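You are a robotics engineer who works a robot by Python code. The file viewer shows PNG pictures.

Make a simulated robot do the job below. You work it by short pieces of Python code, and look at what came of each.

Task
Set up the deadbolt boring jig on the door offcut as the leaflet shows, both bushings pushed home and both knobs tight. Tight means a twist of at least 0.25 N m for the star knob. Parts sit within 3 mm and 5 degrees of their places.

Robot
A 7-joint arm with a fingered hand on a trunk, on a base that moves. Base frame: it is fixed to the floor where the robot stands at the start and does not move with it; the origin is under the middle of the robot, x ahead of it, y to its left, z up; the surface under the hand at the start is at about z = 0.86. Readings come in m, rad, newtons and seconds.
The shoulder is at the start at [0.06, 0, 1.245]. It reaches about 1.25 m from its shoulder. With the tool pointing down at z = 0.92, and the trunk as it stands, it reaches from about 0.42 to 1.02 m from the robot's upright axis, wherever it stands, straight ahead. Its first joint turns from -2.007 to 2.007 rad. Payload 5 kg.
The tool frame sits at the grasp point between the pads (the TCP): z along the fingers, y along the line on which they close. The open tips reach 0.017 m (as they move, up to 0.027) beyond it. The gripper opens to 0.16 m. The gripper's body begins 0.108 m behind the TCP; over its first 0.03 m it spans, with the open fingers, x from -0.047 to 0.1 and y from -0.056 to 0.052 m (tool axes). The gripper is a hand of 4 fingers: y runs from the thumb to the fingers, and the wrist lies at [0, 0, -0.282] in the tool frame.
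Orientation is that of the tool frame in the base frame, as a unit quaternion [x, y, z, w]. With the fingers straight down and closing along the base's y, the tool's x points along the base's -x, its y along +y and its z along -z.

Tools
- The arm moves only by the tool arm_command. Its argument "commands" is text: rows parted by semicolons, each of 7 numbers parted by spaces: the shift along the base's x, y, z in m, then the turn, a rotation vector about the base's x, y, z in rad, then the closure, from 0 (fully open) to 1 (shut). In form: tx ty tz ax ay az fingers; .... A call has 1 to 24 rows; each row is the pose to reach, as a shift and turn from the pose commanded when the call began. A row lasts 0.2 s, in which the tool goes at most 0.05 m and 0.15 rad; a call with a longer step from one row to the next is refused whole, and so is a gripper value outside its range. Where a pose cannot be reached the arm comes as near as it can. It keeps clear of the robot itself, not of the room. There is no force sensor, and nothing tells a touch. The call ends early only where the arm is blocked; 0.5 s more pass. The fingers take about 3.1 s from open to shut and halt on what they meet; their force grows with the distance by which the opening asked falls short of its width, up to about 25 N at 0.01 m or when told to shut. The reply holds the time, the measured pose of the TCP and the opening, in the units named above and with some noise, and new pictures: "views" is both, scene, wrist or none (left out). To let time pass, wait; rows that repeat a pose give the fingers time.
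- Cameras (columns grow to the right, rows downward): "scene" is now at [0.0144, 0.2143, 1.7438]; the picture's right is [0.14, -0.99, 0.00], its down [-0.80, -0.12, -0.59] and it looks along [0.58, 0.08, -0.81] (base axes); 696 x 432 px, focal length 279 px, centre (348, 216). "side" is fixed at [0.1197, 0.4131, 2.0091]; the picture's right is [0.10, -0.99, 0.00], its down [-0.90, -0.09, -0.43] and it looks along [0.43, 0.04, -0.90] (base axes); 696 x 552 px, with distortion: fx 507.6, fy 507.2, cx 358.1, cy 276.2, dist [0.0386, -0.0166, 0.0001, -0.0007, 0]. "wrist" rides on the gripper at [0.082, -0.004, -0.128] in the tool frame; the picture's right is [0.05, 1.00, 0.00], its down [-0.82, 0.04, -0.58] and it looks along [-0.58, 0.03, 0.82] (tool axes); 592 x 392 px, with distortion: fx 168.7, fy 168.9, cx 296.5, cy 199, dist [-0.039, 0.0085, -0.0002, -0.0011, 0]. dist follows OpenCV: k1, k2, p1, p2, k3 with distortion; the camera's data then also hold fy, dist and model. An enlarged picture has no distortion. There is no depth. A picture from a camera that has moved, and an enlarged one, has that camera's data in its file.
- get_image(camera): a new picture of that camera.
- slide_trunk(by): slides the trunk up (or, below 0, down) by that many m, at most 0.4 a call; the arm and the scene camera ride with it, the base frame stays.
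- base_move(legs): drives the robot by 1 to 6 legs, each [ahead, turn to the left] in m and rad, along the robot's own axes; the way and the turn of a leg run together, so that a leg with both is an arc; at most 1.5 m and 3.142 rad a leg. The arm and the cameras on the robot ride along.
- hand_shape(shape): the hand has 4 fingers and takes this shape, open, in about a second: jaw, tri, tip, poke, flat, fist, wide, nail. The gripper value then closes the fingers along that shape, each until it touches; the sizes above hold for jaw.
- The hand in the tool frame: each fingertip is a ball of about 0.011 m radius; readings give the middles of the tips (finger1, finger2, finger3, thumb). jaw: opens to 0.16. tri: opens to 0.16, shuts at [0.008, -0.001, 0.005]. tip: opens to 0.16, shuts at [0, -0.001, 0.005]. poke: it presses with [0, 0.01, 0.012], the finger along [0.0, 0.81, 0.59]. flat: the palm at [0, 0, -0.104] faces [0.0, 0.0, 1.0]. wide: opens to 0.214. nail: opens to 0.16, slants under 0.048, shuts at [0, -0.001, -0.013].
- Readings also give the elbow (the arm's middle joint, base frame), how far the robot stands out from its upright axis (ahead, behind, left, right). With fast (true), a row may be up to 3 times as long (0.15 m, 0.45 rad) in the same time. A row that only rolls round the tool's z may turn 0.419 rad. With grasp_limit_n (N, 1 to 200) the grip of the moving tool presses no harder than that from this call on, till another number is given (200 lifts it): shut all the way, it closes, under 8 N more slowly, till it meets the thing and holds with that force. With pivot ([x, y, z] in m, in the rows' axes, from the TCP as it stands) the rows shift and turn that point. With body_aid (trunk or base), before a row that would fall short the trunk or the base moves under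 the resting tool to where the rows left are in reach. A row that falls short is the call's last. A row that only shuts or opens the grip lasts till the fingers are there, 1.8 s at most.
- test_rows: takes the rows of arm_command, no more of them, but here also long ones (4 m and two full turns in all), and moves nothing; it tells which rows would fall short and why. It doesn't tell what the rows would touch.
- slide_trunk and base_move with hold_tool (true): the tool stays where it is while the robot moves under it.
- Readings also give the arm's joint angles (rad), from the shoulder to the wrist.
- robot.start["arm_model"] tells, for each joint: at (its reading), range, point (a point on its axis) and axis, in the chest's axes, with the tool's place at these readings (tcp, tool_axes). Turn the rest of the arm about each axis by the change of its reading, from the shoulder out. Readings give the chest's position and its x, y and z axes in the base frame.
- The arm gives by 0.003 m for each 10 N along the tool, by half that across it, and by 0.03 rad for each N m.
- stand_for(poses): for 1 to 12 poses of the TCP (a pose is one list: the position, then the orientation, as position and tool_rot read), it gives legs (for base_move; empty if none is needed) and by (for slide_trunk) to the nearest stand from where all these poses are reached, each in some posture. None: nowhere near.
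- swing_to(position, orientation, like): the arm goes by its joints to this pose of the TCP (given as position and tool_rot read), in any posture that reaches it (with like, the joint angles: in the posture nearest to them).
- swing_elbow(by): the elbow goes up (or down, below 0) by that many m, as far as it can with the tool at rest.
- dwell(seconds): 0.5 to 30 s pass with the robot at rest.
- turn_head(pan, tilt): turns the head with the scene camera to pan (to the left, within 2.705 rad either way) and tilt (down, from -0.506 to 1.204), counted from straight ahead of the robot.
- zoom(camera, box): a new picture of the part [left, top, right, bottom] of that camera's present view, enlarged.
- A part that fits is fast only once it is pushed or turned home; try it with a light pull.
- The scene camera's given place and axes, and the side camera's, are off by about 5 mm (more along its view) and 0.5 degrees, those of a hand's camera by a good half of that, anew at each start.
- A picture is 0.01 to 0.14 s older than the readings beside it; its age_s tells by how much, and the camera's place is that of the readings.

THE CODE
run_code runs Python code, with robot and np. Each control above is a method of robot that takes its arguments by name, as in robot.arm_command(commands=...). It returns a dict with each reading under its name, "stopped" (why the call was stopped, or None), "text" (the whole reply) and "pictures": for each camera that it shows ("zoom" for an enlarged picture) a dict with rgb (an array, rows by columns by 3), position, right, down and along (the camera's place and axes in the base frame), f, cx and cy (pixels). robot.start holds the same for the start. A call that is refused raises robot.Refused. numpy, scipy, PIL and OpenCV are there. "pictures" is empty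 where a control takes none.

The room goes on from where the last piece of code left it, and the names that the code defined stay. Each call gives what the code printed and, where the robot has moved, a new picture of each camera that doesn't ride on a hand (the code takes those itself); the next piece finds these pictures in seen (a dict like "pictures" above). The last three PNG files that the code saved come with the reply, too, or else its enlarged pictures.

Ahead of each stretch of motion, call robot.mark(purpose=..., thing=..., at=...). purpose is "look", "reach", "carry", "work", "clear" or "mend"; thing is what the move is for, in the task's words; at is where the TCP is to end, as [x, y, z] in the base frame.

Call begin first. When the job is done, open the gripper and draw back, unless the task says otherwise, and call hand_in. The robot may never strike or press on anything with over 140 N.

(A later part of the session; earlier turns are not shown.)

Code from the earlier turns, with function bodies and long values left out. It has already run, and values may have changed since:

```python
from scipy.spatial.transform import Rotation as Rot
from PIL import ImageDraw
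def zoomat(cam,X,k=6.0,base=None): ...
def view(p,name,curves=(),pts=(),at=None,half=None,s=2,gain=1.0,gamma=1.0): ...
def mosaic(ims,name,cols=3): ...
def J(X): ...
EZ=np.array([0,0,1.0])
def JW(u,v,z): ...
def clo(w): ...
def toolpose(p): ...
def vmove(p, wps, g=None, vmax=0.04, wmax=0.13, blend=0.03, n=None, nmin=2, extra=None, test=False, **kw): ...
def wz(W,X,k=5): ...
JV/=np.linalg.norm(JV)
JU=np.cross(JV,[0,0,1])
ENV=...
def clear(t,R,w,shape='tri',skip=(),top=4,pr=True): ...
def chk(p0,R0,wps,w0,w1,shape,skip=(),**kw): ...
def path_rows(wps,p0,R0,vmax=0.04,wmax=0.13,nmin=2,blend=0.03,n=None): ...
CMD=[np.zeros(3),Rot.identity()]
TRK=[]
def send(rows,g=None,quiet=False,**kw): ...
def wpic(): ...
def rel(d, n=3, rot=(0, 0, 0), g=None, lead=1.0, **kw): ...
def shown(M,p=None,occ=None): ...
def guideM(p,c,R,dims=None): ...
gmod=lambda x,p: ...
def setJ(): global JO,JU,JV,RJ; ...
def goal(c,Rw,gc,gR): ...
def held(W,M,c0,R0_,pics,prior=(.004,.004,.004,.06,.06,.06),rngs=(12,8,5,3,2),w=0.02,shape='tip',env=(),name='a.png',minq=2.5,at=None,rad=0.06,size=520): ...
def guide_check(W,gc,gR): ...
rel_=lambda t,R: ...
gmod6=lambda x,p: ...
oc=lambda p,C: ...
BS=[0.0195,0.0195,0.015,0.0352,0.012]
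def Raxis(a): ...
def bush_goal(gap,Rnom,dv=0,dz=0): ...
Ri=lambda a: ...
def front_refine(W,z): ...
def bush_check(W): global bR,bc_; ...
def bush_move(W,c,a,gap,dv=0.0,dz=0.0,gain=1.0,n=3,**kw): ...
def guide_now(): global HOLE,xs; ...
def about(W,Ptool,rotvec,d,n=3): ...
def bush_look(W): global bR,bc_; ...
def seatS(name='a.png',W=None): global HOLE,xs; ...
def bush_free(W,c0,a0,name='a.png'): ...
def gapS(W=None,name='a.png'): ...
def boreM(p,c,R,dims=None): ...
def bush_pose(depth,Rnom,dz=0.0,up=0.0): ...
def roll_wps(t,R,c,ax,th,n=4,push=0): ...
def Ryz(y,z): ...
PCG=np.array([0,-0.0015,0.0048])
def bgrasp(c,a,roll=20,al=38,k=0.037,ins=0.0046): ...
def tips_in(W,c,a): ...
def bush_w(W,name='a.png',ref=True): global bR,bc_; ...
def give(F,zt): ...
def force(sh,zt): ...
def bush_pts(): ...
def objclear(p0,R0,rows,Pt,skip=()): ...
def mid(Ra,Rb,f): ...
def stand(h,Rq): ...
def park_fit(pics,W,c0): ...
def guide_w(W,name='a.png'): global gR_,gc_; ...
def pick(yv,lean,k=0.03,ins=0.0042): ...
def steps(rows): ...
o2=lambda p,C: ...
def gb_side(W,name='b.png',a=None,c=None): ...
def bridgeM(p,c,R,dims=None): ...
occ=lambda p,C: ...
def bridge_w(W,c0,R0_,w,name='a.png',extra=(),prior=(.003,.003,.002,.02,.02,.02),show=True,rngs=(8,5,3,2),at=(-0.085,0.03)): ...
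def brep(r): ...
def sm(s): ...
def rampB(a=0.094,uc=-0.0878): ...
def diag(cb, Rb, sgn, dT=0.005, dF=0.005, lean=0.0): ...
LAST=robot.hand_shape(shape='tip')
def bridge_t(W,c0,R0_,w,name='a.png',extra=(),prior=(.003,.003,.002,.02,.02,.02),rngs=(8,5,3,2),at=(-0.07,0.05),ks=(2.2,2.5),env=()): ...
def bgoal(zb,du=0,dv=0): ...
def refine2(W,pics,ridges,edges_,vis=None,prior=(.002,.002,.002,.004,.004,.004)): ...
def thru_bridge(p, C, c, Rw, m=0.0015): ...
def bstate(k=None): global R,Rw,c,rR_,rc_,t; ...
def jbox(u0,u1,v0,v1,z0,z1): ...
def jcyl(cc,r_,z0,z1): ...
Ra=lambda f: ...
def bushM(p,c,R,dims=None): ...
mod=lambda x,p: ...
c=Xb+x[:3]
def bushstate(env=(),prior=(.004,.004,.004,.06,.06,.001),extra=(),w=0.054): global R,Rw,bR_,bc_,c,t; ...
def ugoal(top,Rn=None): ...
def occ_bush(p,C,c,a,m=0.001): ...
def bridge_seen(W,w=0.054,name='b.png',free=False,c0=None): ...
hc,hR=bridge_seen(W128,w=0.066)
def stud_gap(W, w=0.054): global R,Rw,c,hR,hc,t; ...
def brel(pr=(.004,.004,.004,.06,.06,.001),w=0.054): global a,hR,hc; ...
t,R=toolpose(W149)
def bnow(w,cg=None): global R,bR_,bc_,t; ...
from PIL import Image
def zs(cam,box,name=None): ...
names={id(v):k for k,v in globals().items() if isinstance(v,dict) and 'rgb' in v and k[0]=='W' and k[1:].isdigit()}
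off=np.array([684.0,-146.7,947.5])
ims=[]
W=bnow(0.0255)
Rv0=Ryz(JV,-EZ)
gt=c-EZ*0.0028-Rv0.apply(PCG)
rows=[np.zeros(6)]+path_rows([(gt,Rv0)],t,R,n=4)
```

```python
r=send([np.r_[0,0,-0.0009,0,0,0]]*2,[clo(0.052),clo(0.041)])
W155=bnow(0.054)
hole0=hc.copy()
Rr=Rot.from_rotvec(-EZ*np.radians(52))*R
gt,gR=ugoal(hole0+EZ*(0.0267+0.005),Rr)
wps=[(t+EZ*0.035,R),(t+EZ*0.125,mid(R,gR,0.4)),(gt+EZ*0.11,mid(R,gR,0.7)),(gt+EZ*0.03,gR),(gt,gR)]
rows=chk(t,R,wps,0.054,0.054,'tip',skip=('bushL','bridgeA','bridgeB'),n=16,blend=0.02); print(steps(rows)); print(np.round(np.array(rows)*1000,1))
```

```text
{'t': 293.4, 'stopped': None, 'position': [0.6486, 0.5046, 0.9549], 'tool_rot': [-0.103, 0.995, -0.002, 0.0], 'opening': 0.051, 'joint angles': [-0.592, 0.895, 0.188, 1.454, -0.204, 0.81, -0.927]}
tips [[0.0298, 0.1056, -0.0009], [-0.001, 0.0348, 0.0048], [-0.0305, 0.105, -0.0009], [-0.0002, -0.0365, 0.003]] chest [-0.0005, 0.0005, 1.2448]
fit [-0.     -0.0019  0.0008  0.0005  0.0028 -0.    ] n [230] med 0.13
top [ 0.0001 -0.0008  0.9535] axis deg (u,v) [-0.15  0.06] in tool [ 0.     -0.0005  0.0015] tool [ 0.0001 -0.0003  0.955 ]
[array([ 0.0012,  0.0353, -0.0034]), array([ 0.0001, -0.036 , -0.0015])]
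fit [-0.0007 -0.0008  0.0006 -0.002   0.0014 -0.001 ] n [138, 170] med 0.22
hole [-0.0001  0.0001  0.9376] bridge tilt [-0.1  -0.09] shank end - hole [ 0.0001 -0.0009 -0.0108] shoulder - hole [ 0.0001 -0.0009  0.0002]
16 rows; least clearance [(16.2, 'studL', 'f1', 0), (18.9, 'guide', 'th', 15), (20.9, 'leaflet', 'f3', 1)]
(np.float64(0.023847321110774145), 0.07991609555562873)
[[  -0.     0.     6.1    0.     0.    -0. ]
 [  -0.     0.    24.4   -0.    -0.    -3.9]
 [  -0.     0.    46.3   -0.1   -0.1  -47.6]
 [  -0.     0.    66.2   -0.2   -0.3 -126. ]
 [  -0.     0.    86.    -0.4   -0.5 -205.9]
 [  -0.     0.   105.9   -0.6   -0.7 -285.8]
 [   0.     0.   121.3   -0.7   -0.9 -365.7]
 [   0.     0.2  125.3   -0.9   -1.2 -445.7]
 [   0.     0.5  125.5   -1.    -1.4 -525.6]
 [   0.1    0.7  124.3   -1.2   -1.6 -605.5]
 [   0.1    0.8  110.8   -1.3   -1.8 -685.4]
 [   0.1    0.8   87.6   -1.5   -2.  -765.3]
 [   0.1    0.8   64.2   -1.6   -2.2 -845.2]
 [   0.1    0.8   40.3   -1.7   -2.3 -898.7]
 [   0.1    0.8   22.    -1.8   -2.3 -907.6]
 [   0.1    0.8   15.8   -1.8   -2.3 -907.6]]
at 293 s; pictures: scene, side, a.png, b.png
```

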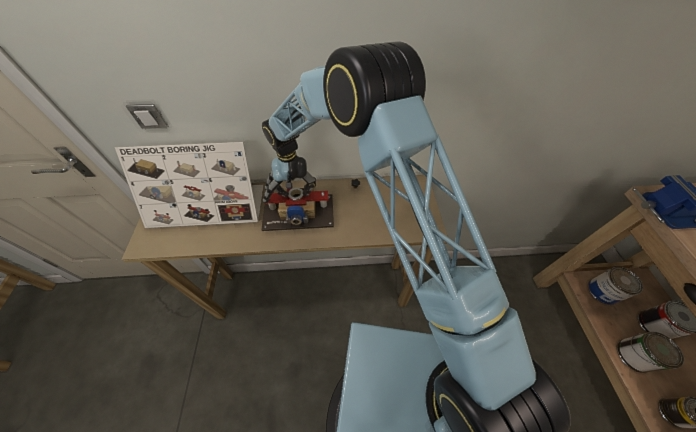

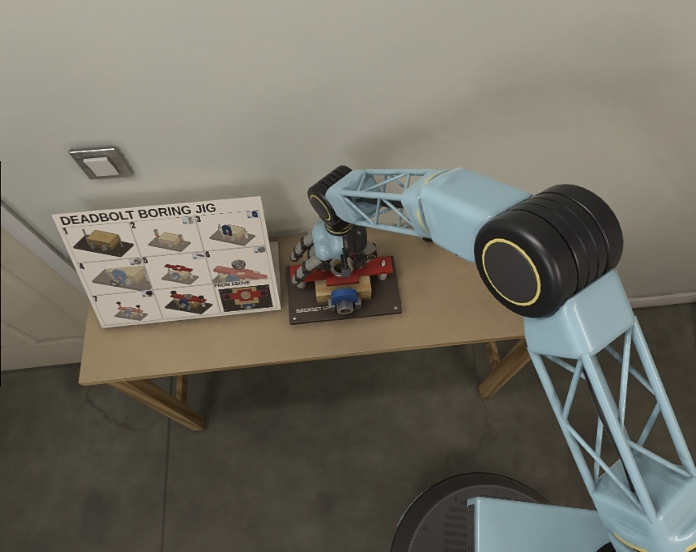

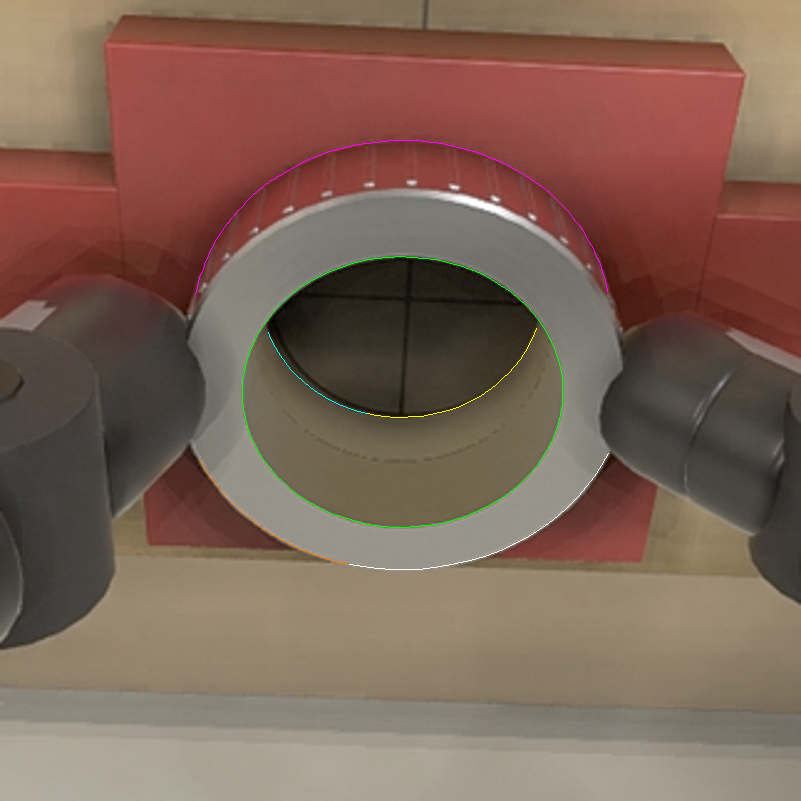

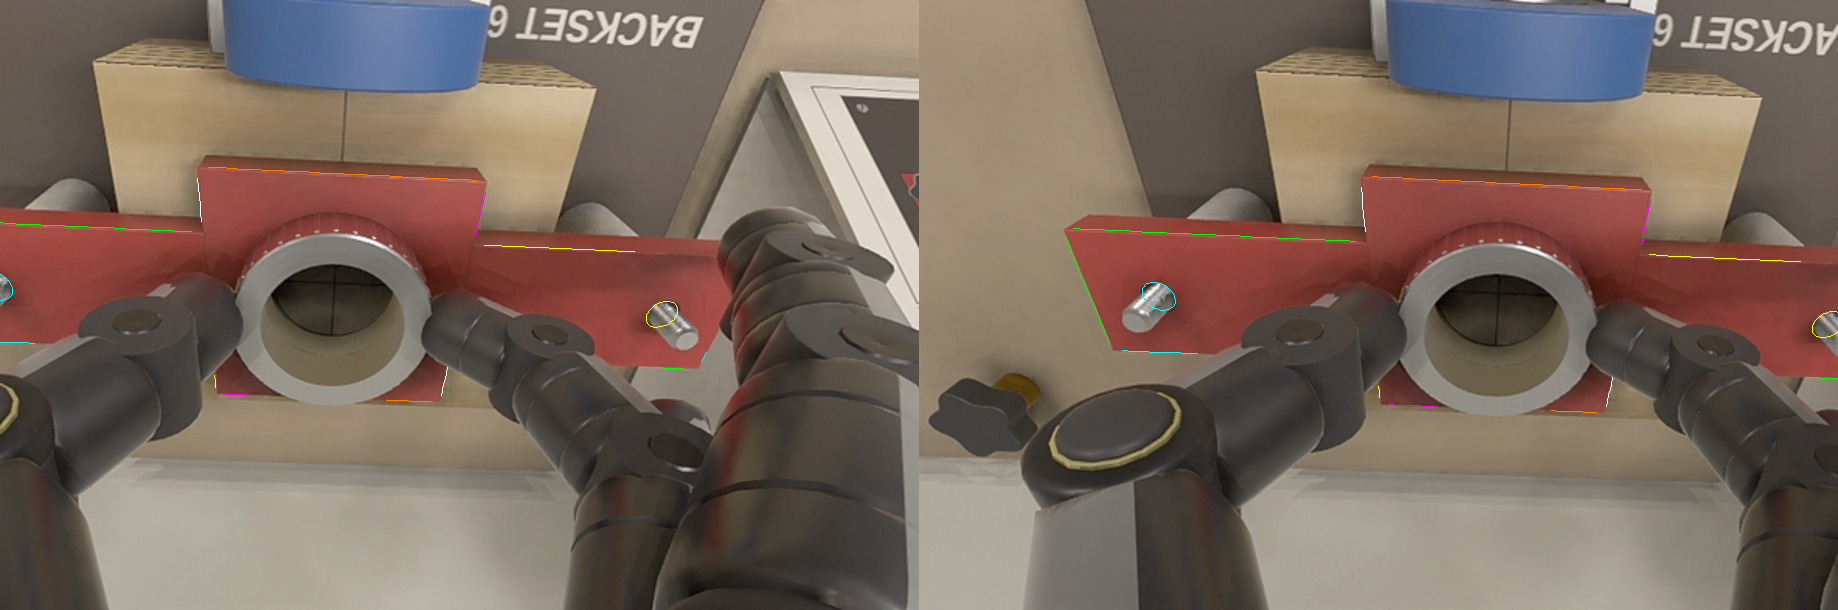

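```python
r=rel([0,0,0.024],n=4)
W156=brel(w=0.054)
```

```text
{'t': 294.7, 'stopped': None, 'position': [0.6481, 0.506, 0.979], 'tool_rot': [-0.103, 0.995, -0.001, 0.001], 'opening': 0.051, 'joint angles': [-0.588, 0.866, 0.195, 1.45, -0.201, 0.843, -0.929]}
tips [[0.0304, 0.0947, 0.004], [-0.001, 0.0348, 0.0048], [-0.0303, 0.0953, 0.0033], [-0.0002, -0.0365, 0.003]] chest [-0.0003, 0.0006, 1.2448]
fit [ 0.0001 -0.     -0.0002 -0.0056 -0.0001  0.    ] n [239] med 0.13
top [0.0008 0.0003 0.9759] axis deg (u,v) [-0.28 -0.2 ] in tool [-0.0001 -0.0006  0.0017] tool [0.0007 0.0009 0.9776]
[array([ 0.0011,  0.0354, -0.0032]), array([-0.    , -0.0359, -0.0013])]
fit [-0.0009 -0.0006 -0.0012 -0.0029  0.0038 -0.001 ] n [178, 195] med 0.19
hole [-0.0004  0.0003  0.9358] bridge tilt [-0.25 -0.12] shank end - hole [ 0.001  -0.0001  0.0134] shoulder - hole [ 0.001  -0.      0.0244]
at 295 s; pictures: scene, side, a.png, b.png
```

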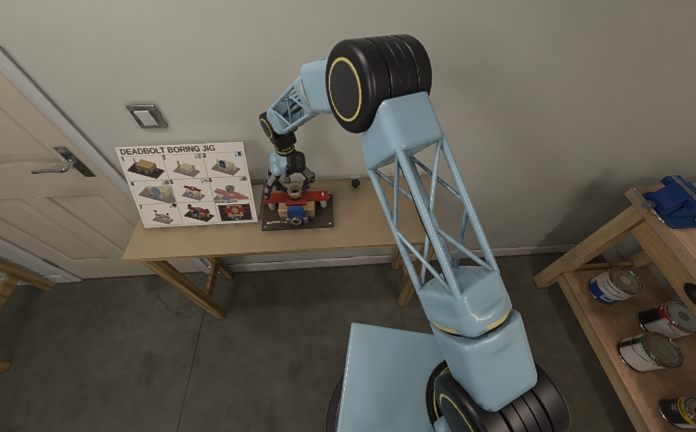

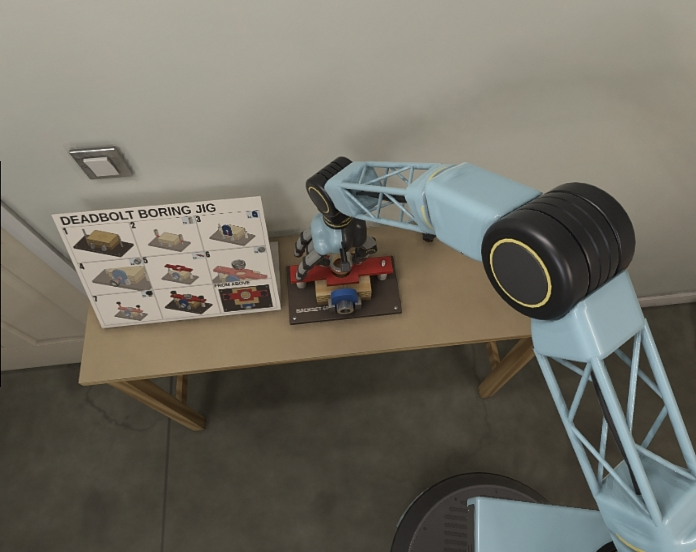

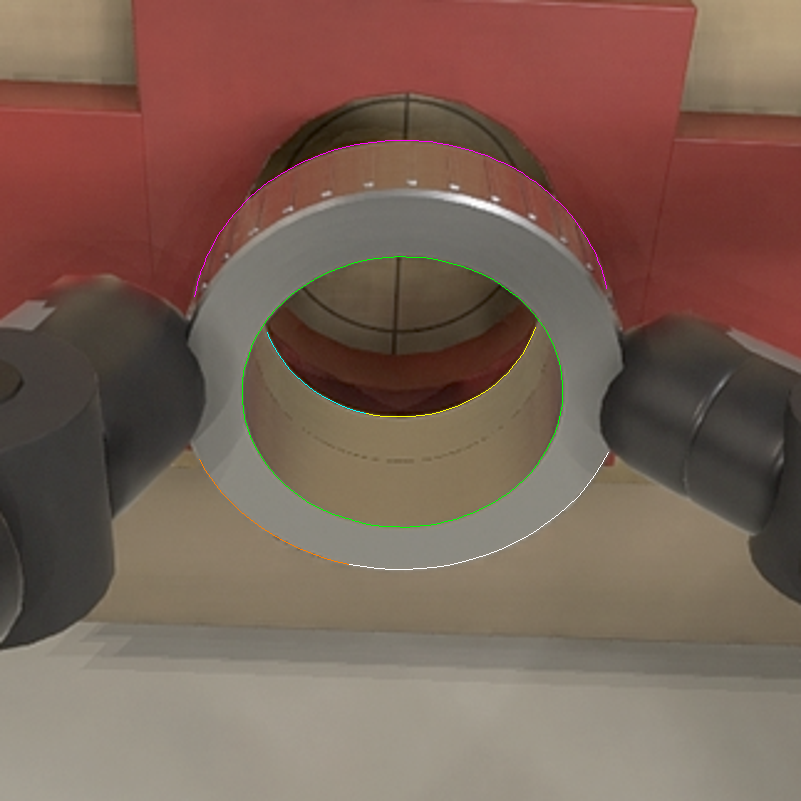

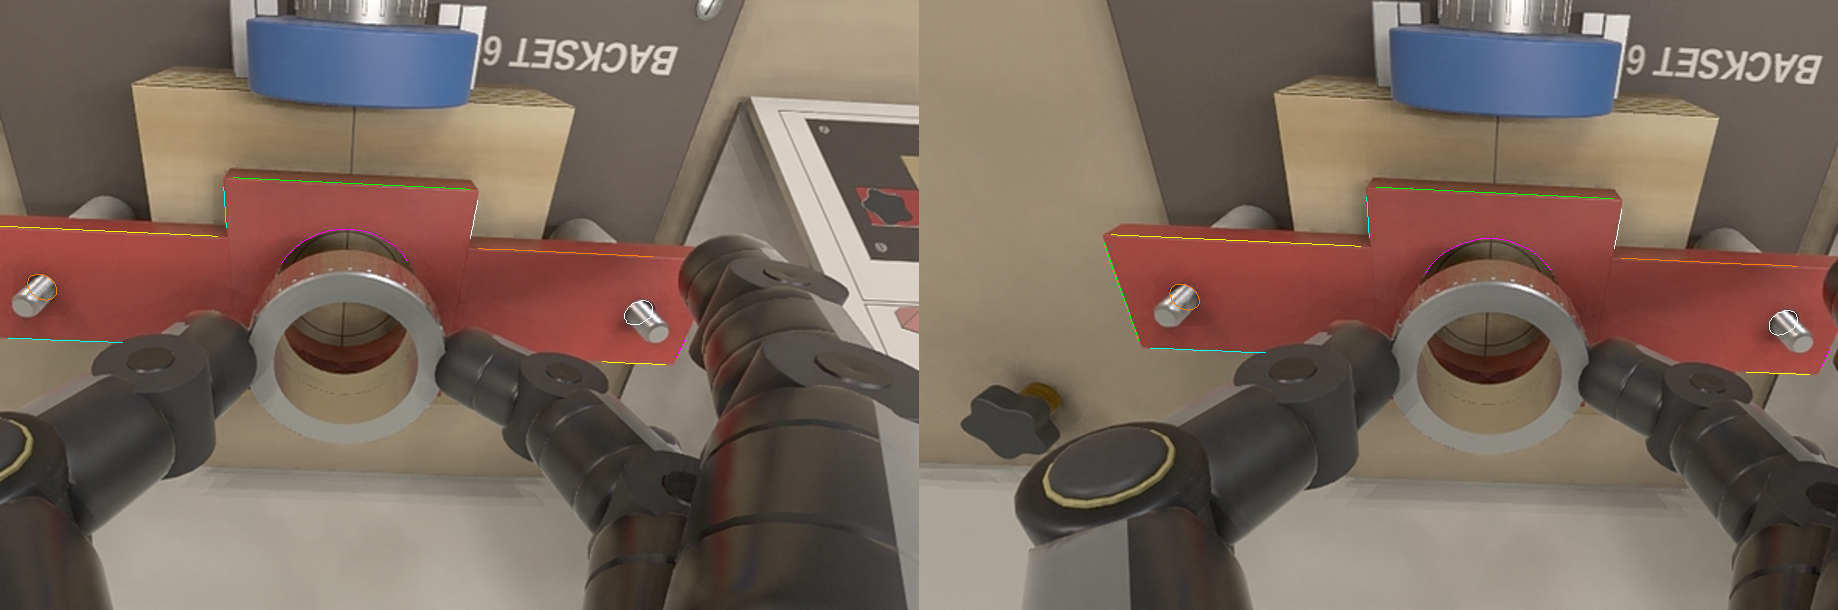

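```python
Rstart=R
r=vmove(W156,[(t+EZ*0.10,Rot.from_rotvec(-EZ*np.radians(26))*R)],n=6)
W157=wpic(); t,R=toolpose(W157)
z1=wz(W157,JW(0,0,0.935),5); z2=zoomat('side',JW(0,0,0.935),6); z3=zoomat('scene',JW(0,0,0.935),6)
mosaic([view(z1,None,s=1.5,gamma=0.7),view(z2,None,s=1.3,gamma=0.7),view(z3,None,s=1.3,gamma=0.7)],'a.png',2)
```

```text
{'t': 296.3, 'stopped': None, 'position': [0.6476, 0.5072, 1.0785], 'tool_rot': [0.122, 0.993, -0.003, -0.003], 'opening': 0.051, 'joint angles': [-0.66, 0.749, 0.084, 1.412, -0.068, 0.993, -0.567]}
tips [[0.0304, 0.0951, 0.0048], [-0.001, 0.0348, 0.0048], [-0.0303, 0.0953, 0.0033], [-0.0002, -0.0365, 0.003]] chest [-0.0002, 0.0001, 1.245]
at 296 s; pictures: scene, side, a.png
```

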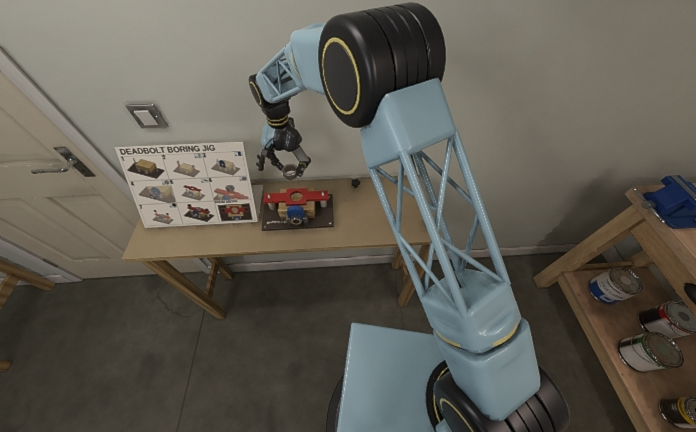

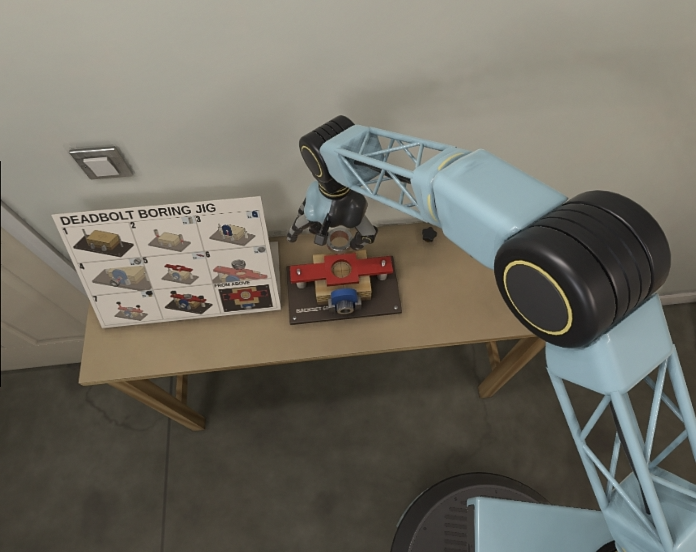

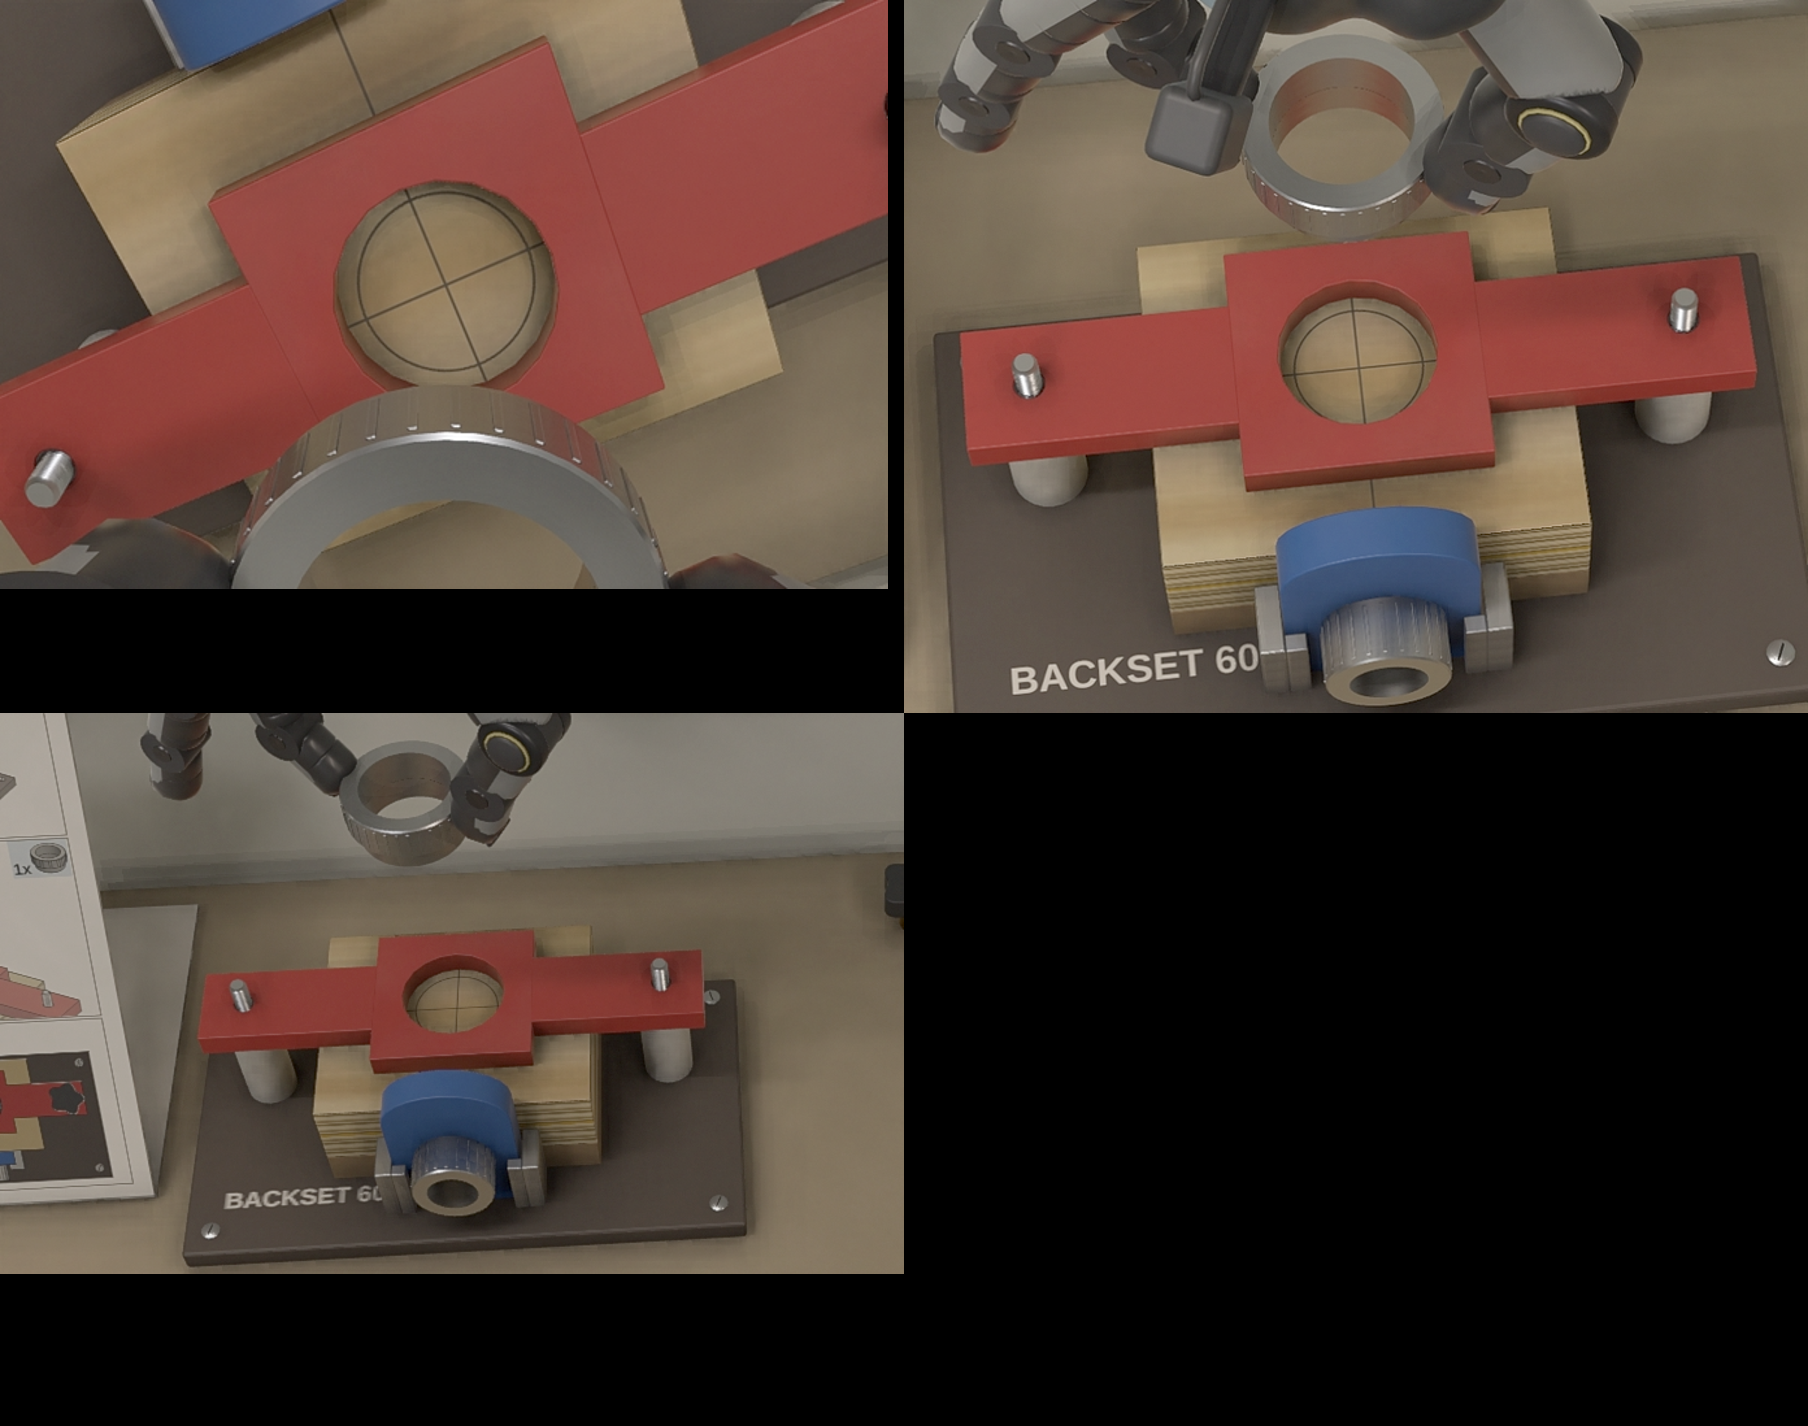

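```python
Rr=Rot.from_rotvec(-EZ*np.radians(52))*Rstart
gt,gR=ugoal(JW(-0.0002,0.0002,0.9368)+EZ*(0.0267+0.005),Rr)
rows=chk(t,R,[(gt+EZ*0.025,gR),(gt,gR)],0.054,0.054,'tip',skip=('bushL','bridgeA','bridgeB'),n=8,blend=0.02); print(steps(rows))
r=send(rows)
W158=brel(w=0.054)
```

```text
8 rows; least clearance [(18.5, 'guide', 'th', 7), (21.2, 'guide', 'th', 6), (25.1, 'leaflet', 'f1', 2)]
(np.float64(0.01803859174815994), 0.08923802973706174)
{'t': 298.4, 'stopped': None, 'position': [0.6468, 0.5065, 0.9716], 'tool_rot': [0.34, 0.94, 0.0, 0.008], 'opening': 0.051, 'joint angles': [-0.731, 0.862, -0.024, 1.461, 0.01, 0.812, -0.168]}
tips [[0.0304, 0.0951, 0.0048], [-0.001, 0.0348, 0.0048], [-0.0303, 0.0953, 0.0033], [-0.0002, -0.0365, 0.003]] chest [-0.0002, 0.0001, 1.245]
fit [-0.     -0.     -0.     -0.0007  0.0008 -0.    ] n [239] med 0.14
top [ 0.0012 -0.0022  0.9695] axis deg (u,v) [ 0.32 -0.26] in tool [-0.0001 -0.0006  0.0017] tool [ 0.0016 -0.0018  0.9712]
[array([ 0.0285,  0.021 , -0.0029]), array([-0.0282, -0.0222, -0.0015])]
fit [ 0.0005 -0.002   0.0007 -0.0047  0.0056 -0.0011] n [145, 101] med 0.19
hole [ 0.0008 -0.0014  0.9377] bridge tilt [-0.37 -0.2 ] shank end - hole [ 0.0005 -0.0009  0.0051] shoulder - hole [ 0.0005 -0.0009  0.0161]
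at 298 s; pictures: scene, side, a.png, b.png
```

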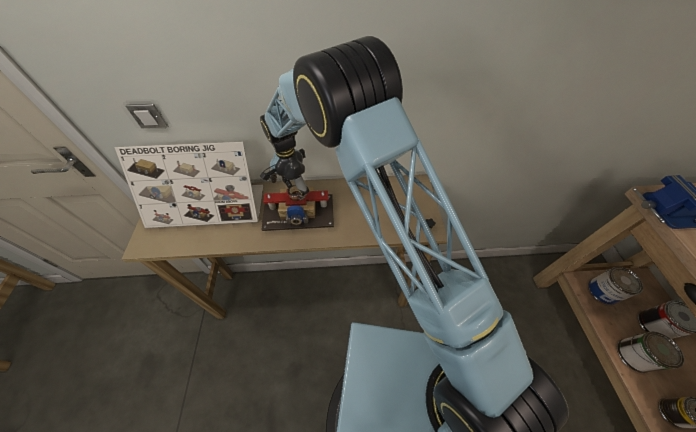

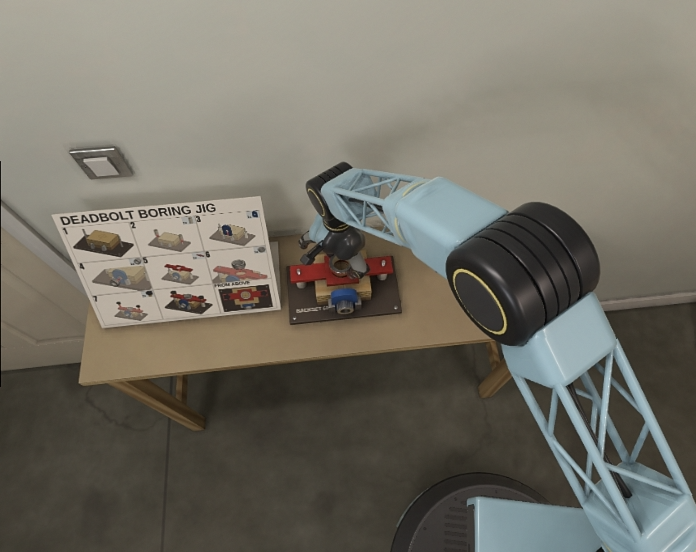

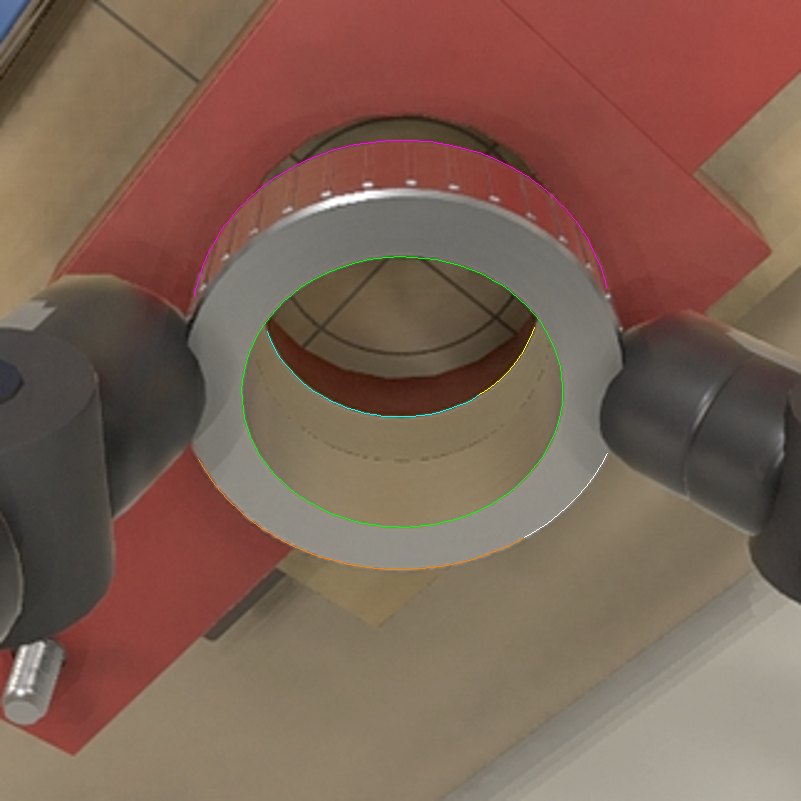

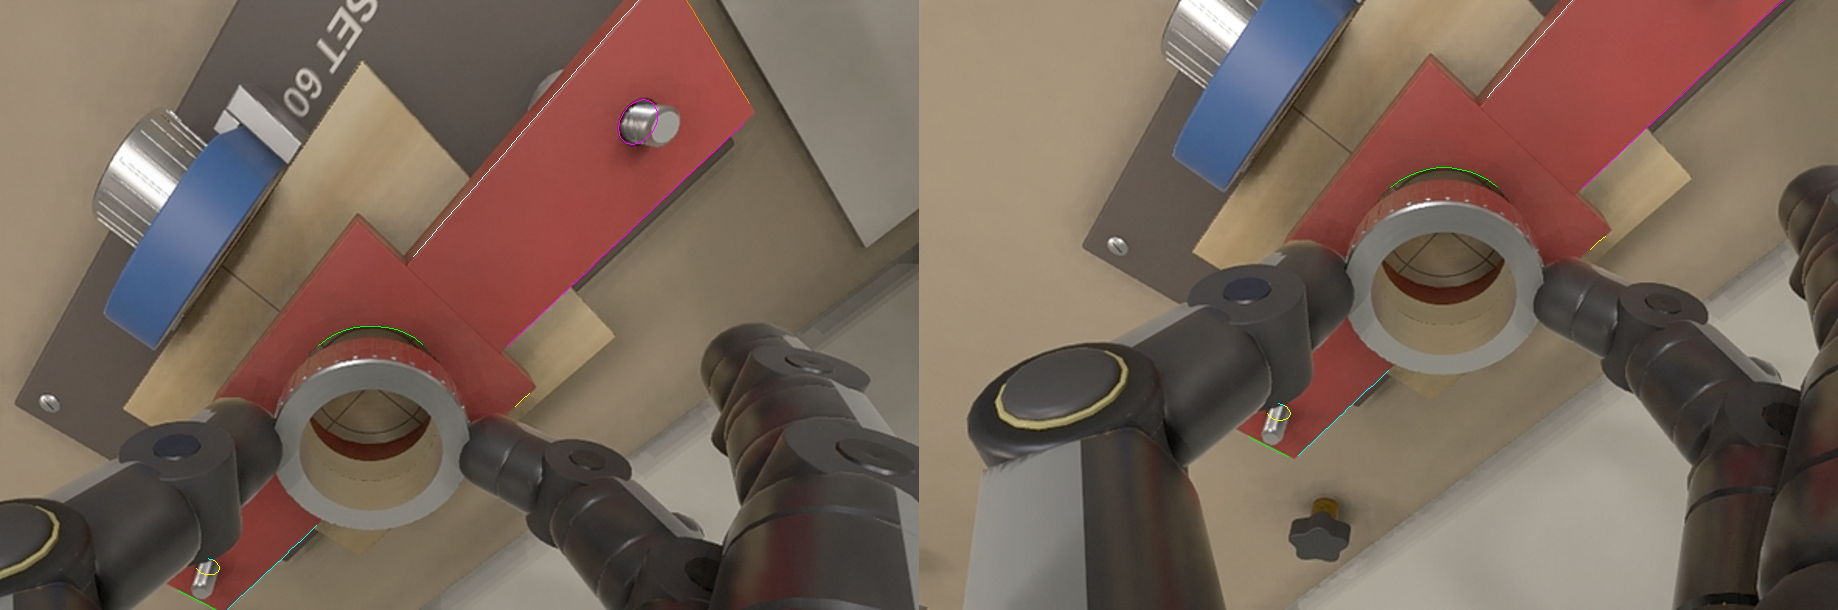

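```python
def twist(dlat,dz,n,amp=0.2,per=6,first=0.0):
    rows=[]
    for i in range(1,n+1):
        ph=(i/per)%1; tri_=4*ph if ph<0.25 else (2-4*ph if ph<0.75 else 4*ph-4)
        rows.append(np.r_[np.array(dlat)*min(1,i/2)+EZ*(first*min(1,i/2)+(dz-first)*i/n),-EZ*amp*tri_])
    return rows
rows=twist(-0.0005*JU+0.0010*JV,-0.0085,12,amp=0.215,first=-0.0022); print(steps(rows))
r=send(rows)
W159=brel(w=0.054); print('short',np.round((J(CMD[0])-J(np.array(LAST['position'])))*1000+off,1))
```

```text
(np.float64(0.0017184658856084403), 0.1433333333333334)
{'t': 301.2, 'stopped': None, 'position': [0.6474, 0.508, 0.9604], 'tool_rot': [0.343, 0.939, 0.0, 0.005], 'opening': 0.051, 'joint angles': [-0.724, 0.874, -0.014, 1.459, 0.003, 0.803, -0.157]}
tips [[0.0304, 0.0951, 0.0048], [-0.001, 0.0348, 0.0048], [-0.0303, 0.0953, 0.0033], [-0.0002, -0.0365, 0.003]] chest [-0.0003, 0.0003, 1.245]
fit [ 0.0001 -0.0001 -0.0002 -0.001  -0.0011  0.    ] n [240] med 0.14
top [-0.0007 -0.0003  0.9591] axis deg (u,v) [ 0.05 -0.16] in tool [-0.0002 -0.0006  0.0019] tool [-0.0003  0.0002  0.961 ]
[array([ 0.0285,  0.021 , -0.0029]), array([-0.0284, -0.022 , -0.0012])]
fit [-0.001  -0.0014  0.0004 -0.0013  0.0123  0.0003] n [142, 93] med 0.16
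hole [-0.0005 -0.0004  0.9374] bridge tilt [-0.7   0.08] shank end - hole [-0.0001  0.     -0.005 ] shoulder - hole [-0.0001  0.0001  0.006 ]
short [-1.9 -0.3  1.2]
at 301 s; pictures: scene, side, a.png, b.png
```

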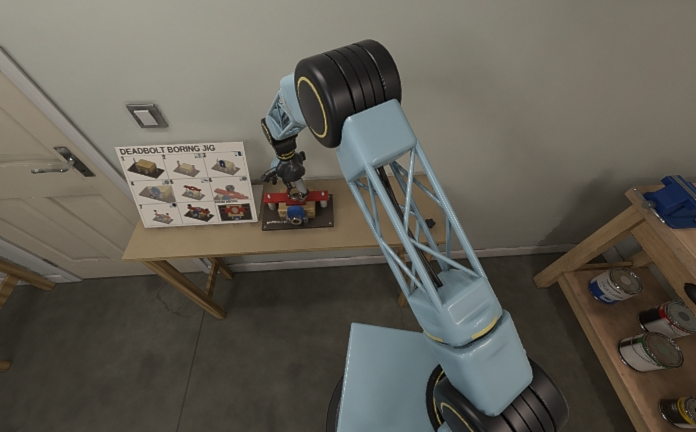

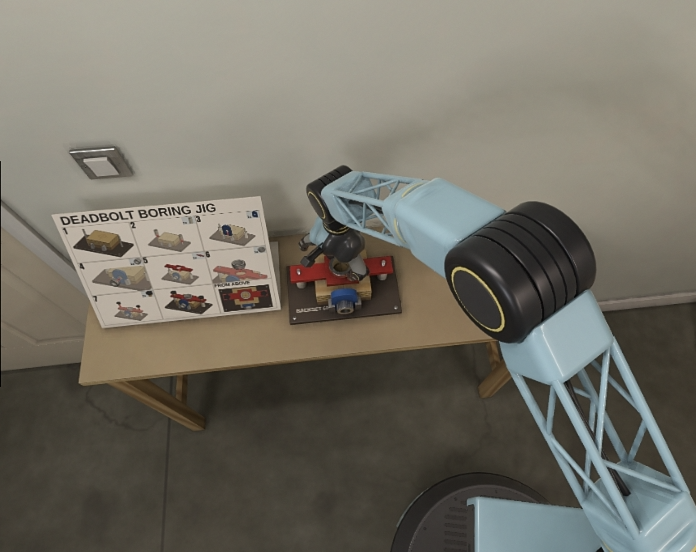

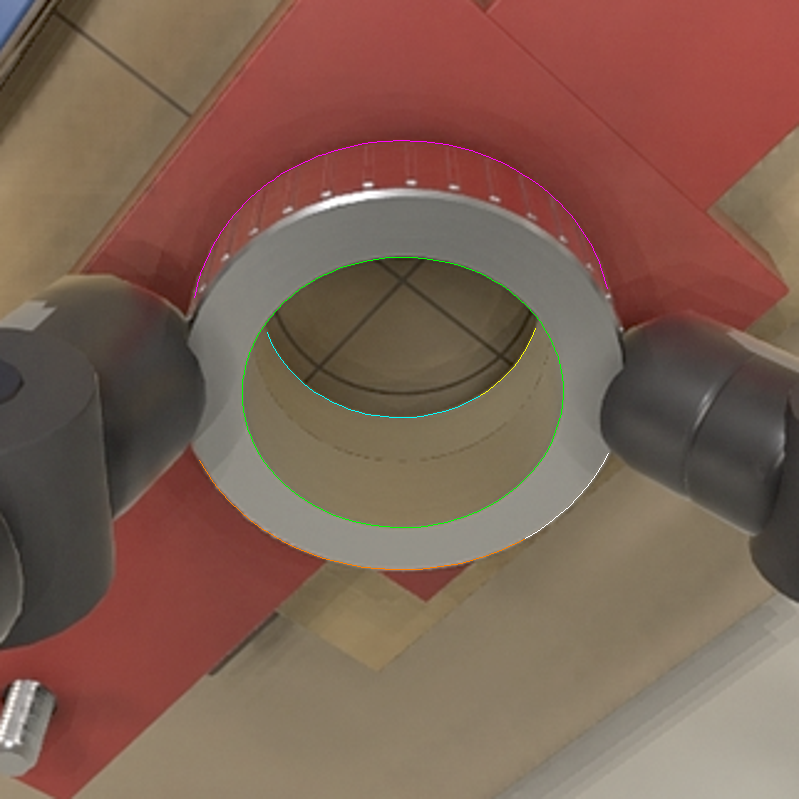

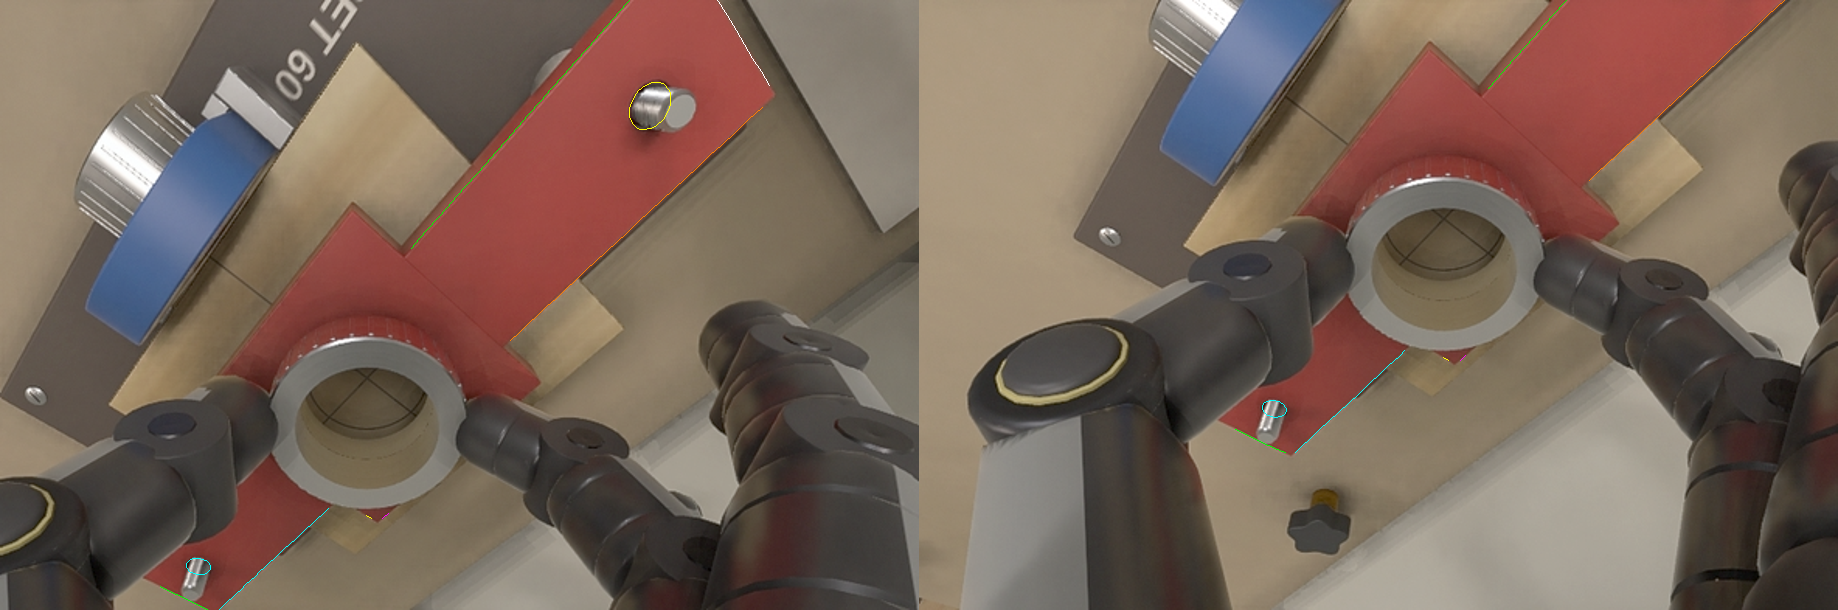

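```python
r=send(twist([0,0,0],-0.005,12,amp=0.215))
W160=brel(w=0.054); print('short',np.round((J(CMD[0])-J(np.array(LAST['position'])))*1000+off,1))
```

```text
{'t': 304.1, 'stopped': None, 'position': [0.6463, 0.5068, 0.9577], 'tool_rot': [0.343, 0.939, 0.002, 0.006], 'opening': 0.0507, 'joint angles': [-0.73, 0.88, -0.021, 1.464, 0.014, 0.787, -0.164]}
tips [[0.0304, 0.0951, 0.0048], [-0.001, 0.0348, 0.0048], [-0.0303, 0.0953, 0.0033], [-0.0002, -0.0365, 0.003]] chest [0.0008, 0.0003, 1.2454]
fit [ 0.0002 -0.0001 -0.0004 -0.0072 -0.0046 -0.    ] n [226] med 0.21
top [-0.0004  0.0001  0.9537] axis deg (u,v) [ 0.49 -0.47] in tool [-0.0004 -0.0005  0.0023] tool [-0.0002  0.0007  0.956 ]
[array([ 0.0284,  0.0211, -0.0023]), array([-0.0285, -0.0219, -0.001 ])]
fit [-0.0011 -0.0006 -0.0005 -0.0021  0.0145  0.0017] n [152, 103] med 0.2
hole [-0.0005  0.0003  0.9365] bridge tilt [-0.84  0.06] shank end - hole [ 0.0003 -0.0005 -0.0095] shoulder - hole [ 0.0002 -0.0004  0.0015]
short [-0.6  0.6 -1.1]
at 304 s; pictures: scene, side, a.png, b.png
```

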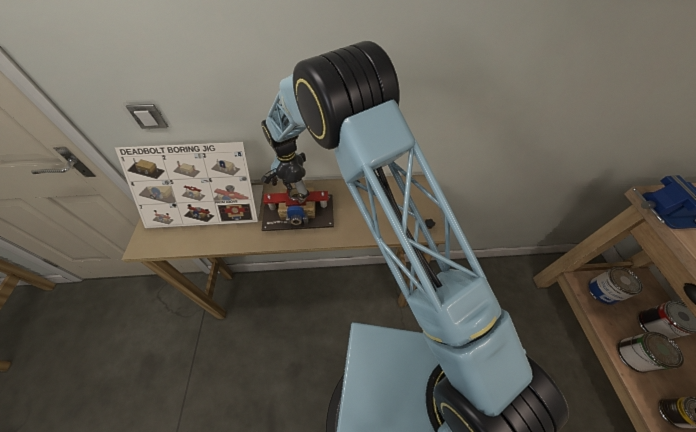

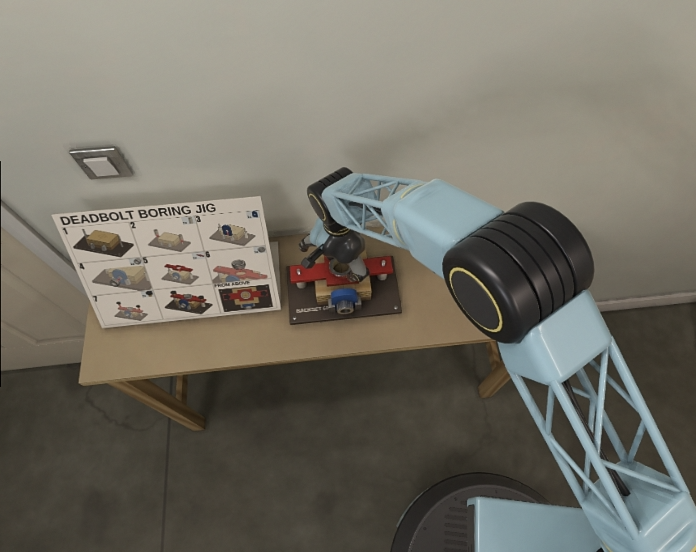

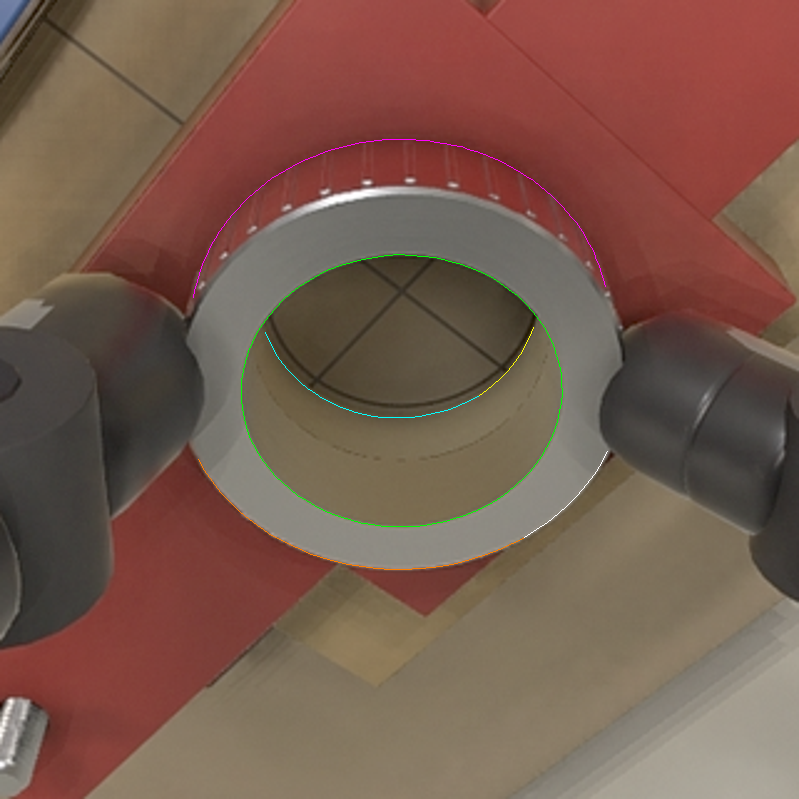

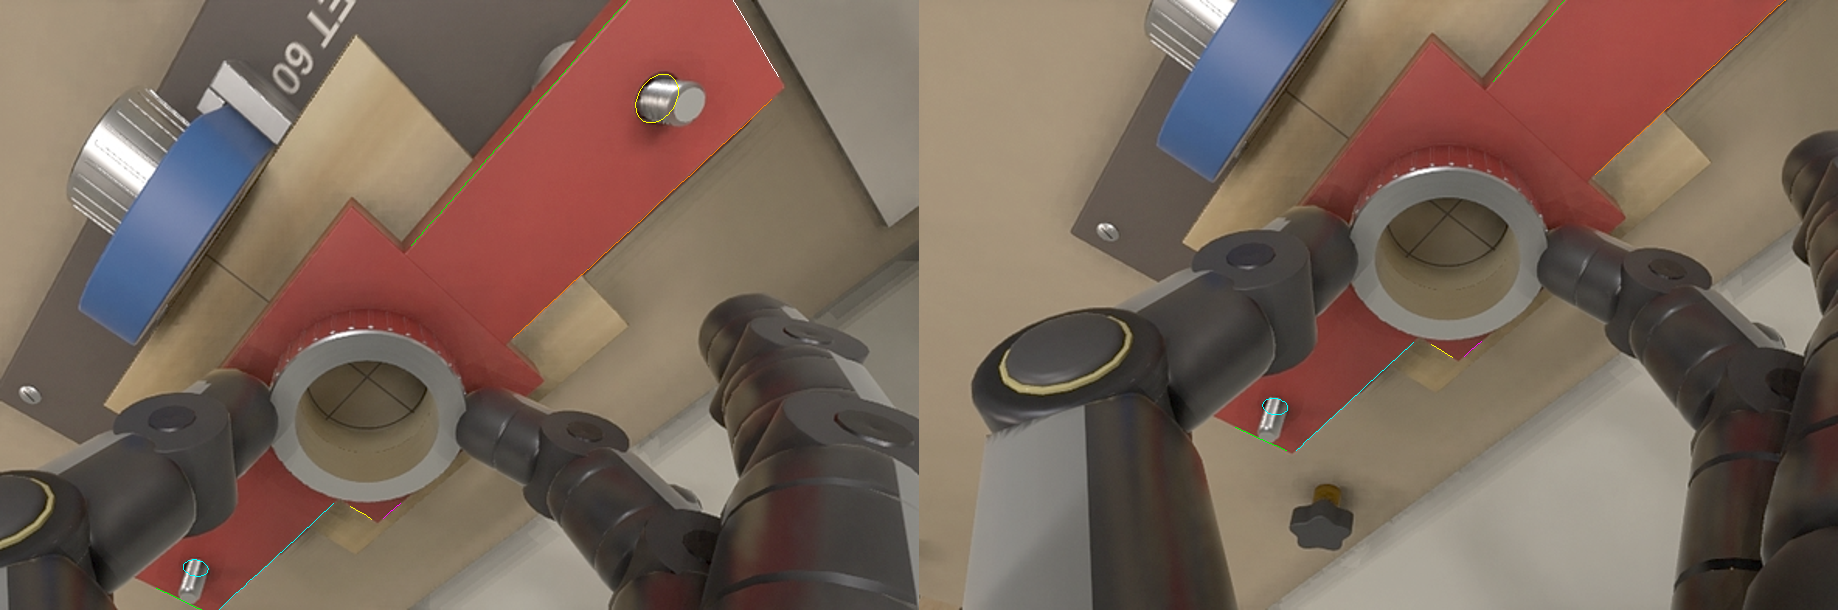

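```python
r=rel([0,0,-0.003],n=3)
W161=brel(w=0.054); print('short',np.round((J(CMD[0])-J(np.array(LAST['position'])))*1000+off,1))
```

```text
{'t': 304.8, 'stopped': None, 'position': [0.6451, 0.5069, 0.9553], 'tool_rot': [0.343, 0.939, 0.002, 0.006], 'opening': 0.0507, 'joint angles': [-0.73, 0.881, -0.021, 1.466, 0.012, 0.785, -0.164]}
tips [[0.0304, 0.0951, 0.0048], [-0.001, 0.0348, 0.0048], [-0.0303, 0.0953, 0.0033], [-0.0002, -0.0365, 0.003]] chest [0.0005, 0.0003, 1.2455]
fit [-0.0002  0.0002  0.0005  0.0099 -0.0051  0.    ] n [219] med 0.14
top [-0.0002  0.0018  0.9534] axis deg (u,v) [0.94 0.02] in tool [-0.     -0.0005  0.0017] tool [0.0001 0.0022 0.9552]
[array([ 0.0285,  0.0209, -0.0028]), array([-0.0283, -0.0222, -0.0016])]
fit [-0.0005  0.001   0.0006 -0.0018  0.0102  0.0015] n [156, 106] med 0.14
hole [0.0004 0.0018 0.9376] bridge tilt [-0.6   0.02] shank end - hole [-0.0002  0.     -0.0109] shoulder - hole [-0.0004  0.      0.0001]
short [ 0.5  0.3 -1.7]
at 305 s; pictures: scene, side, a.png, b.png
```

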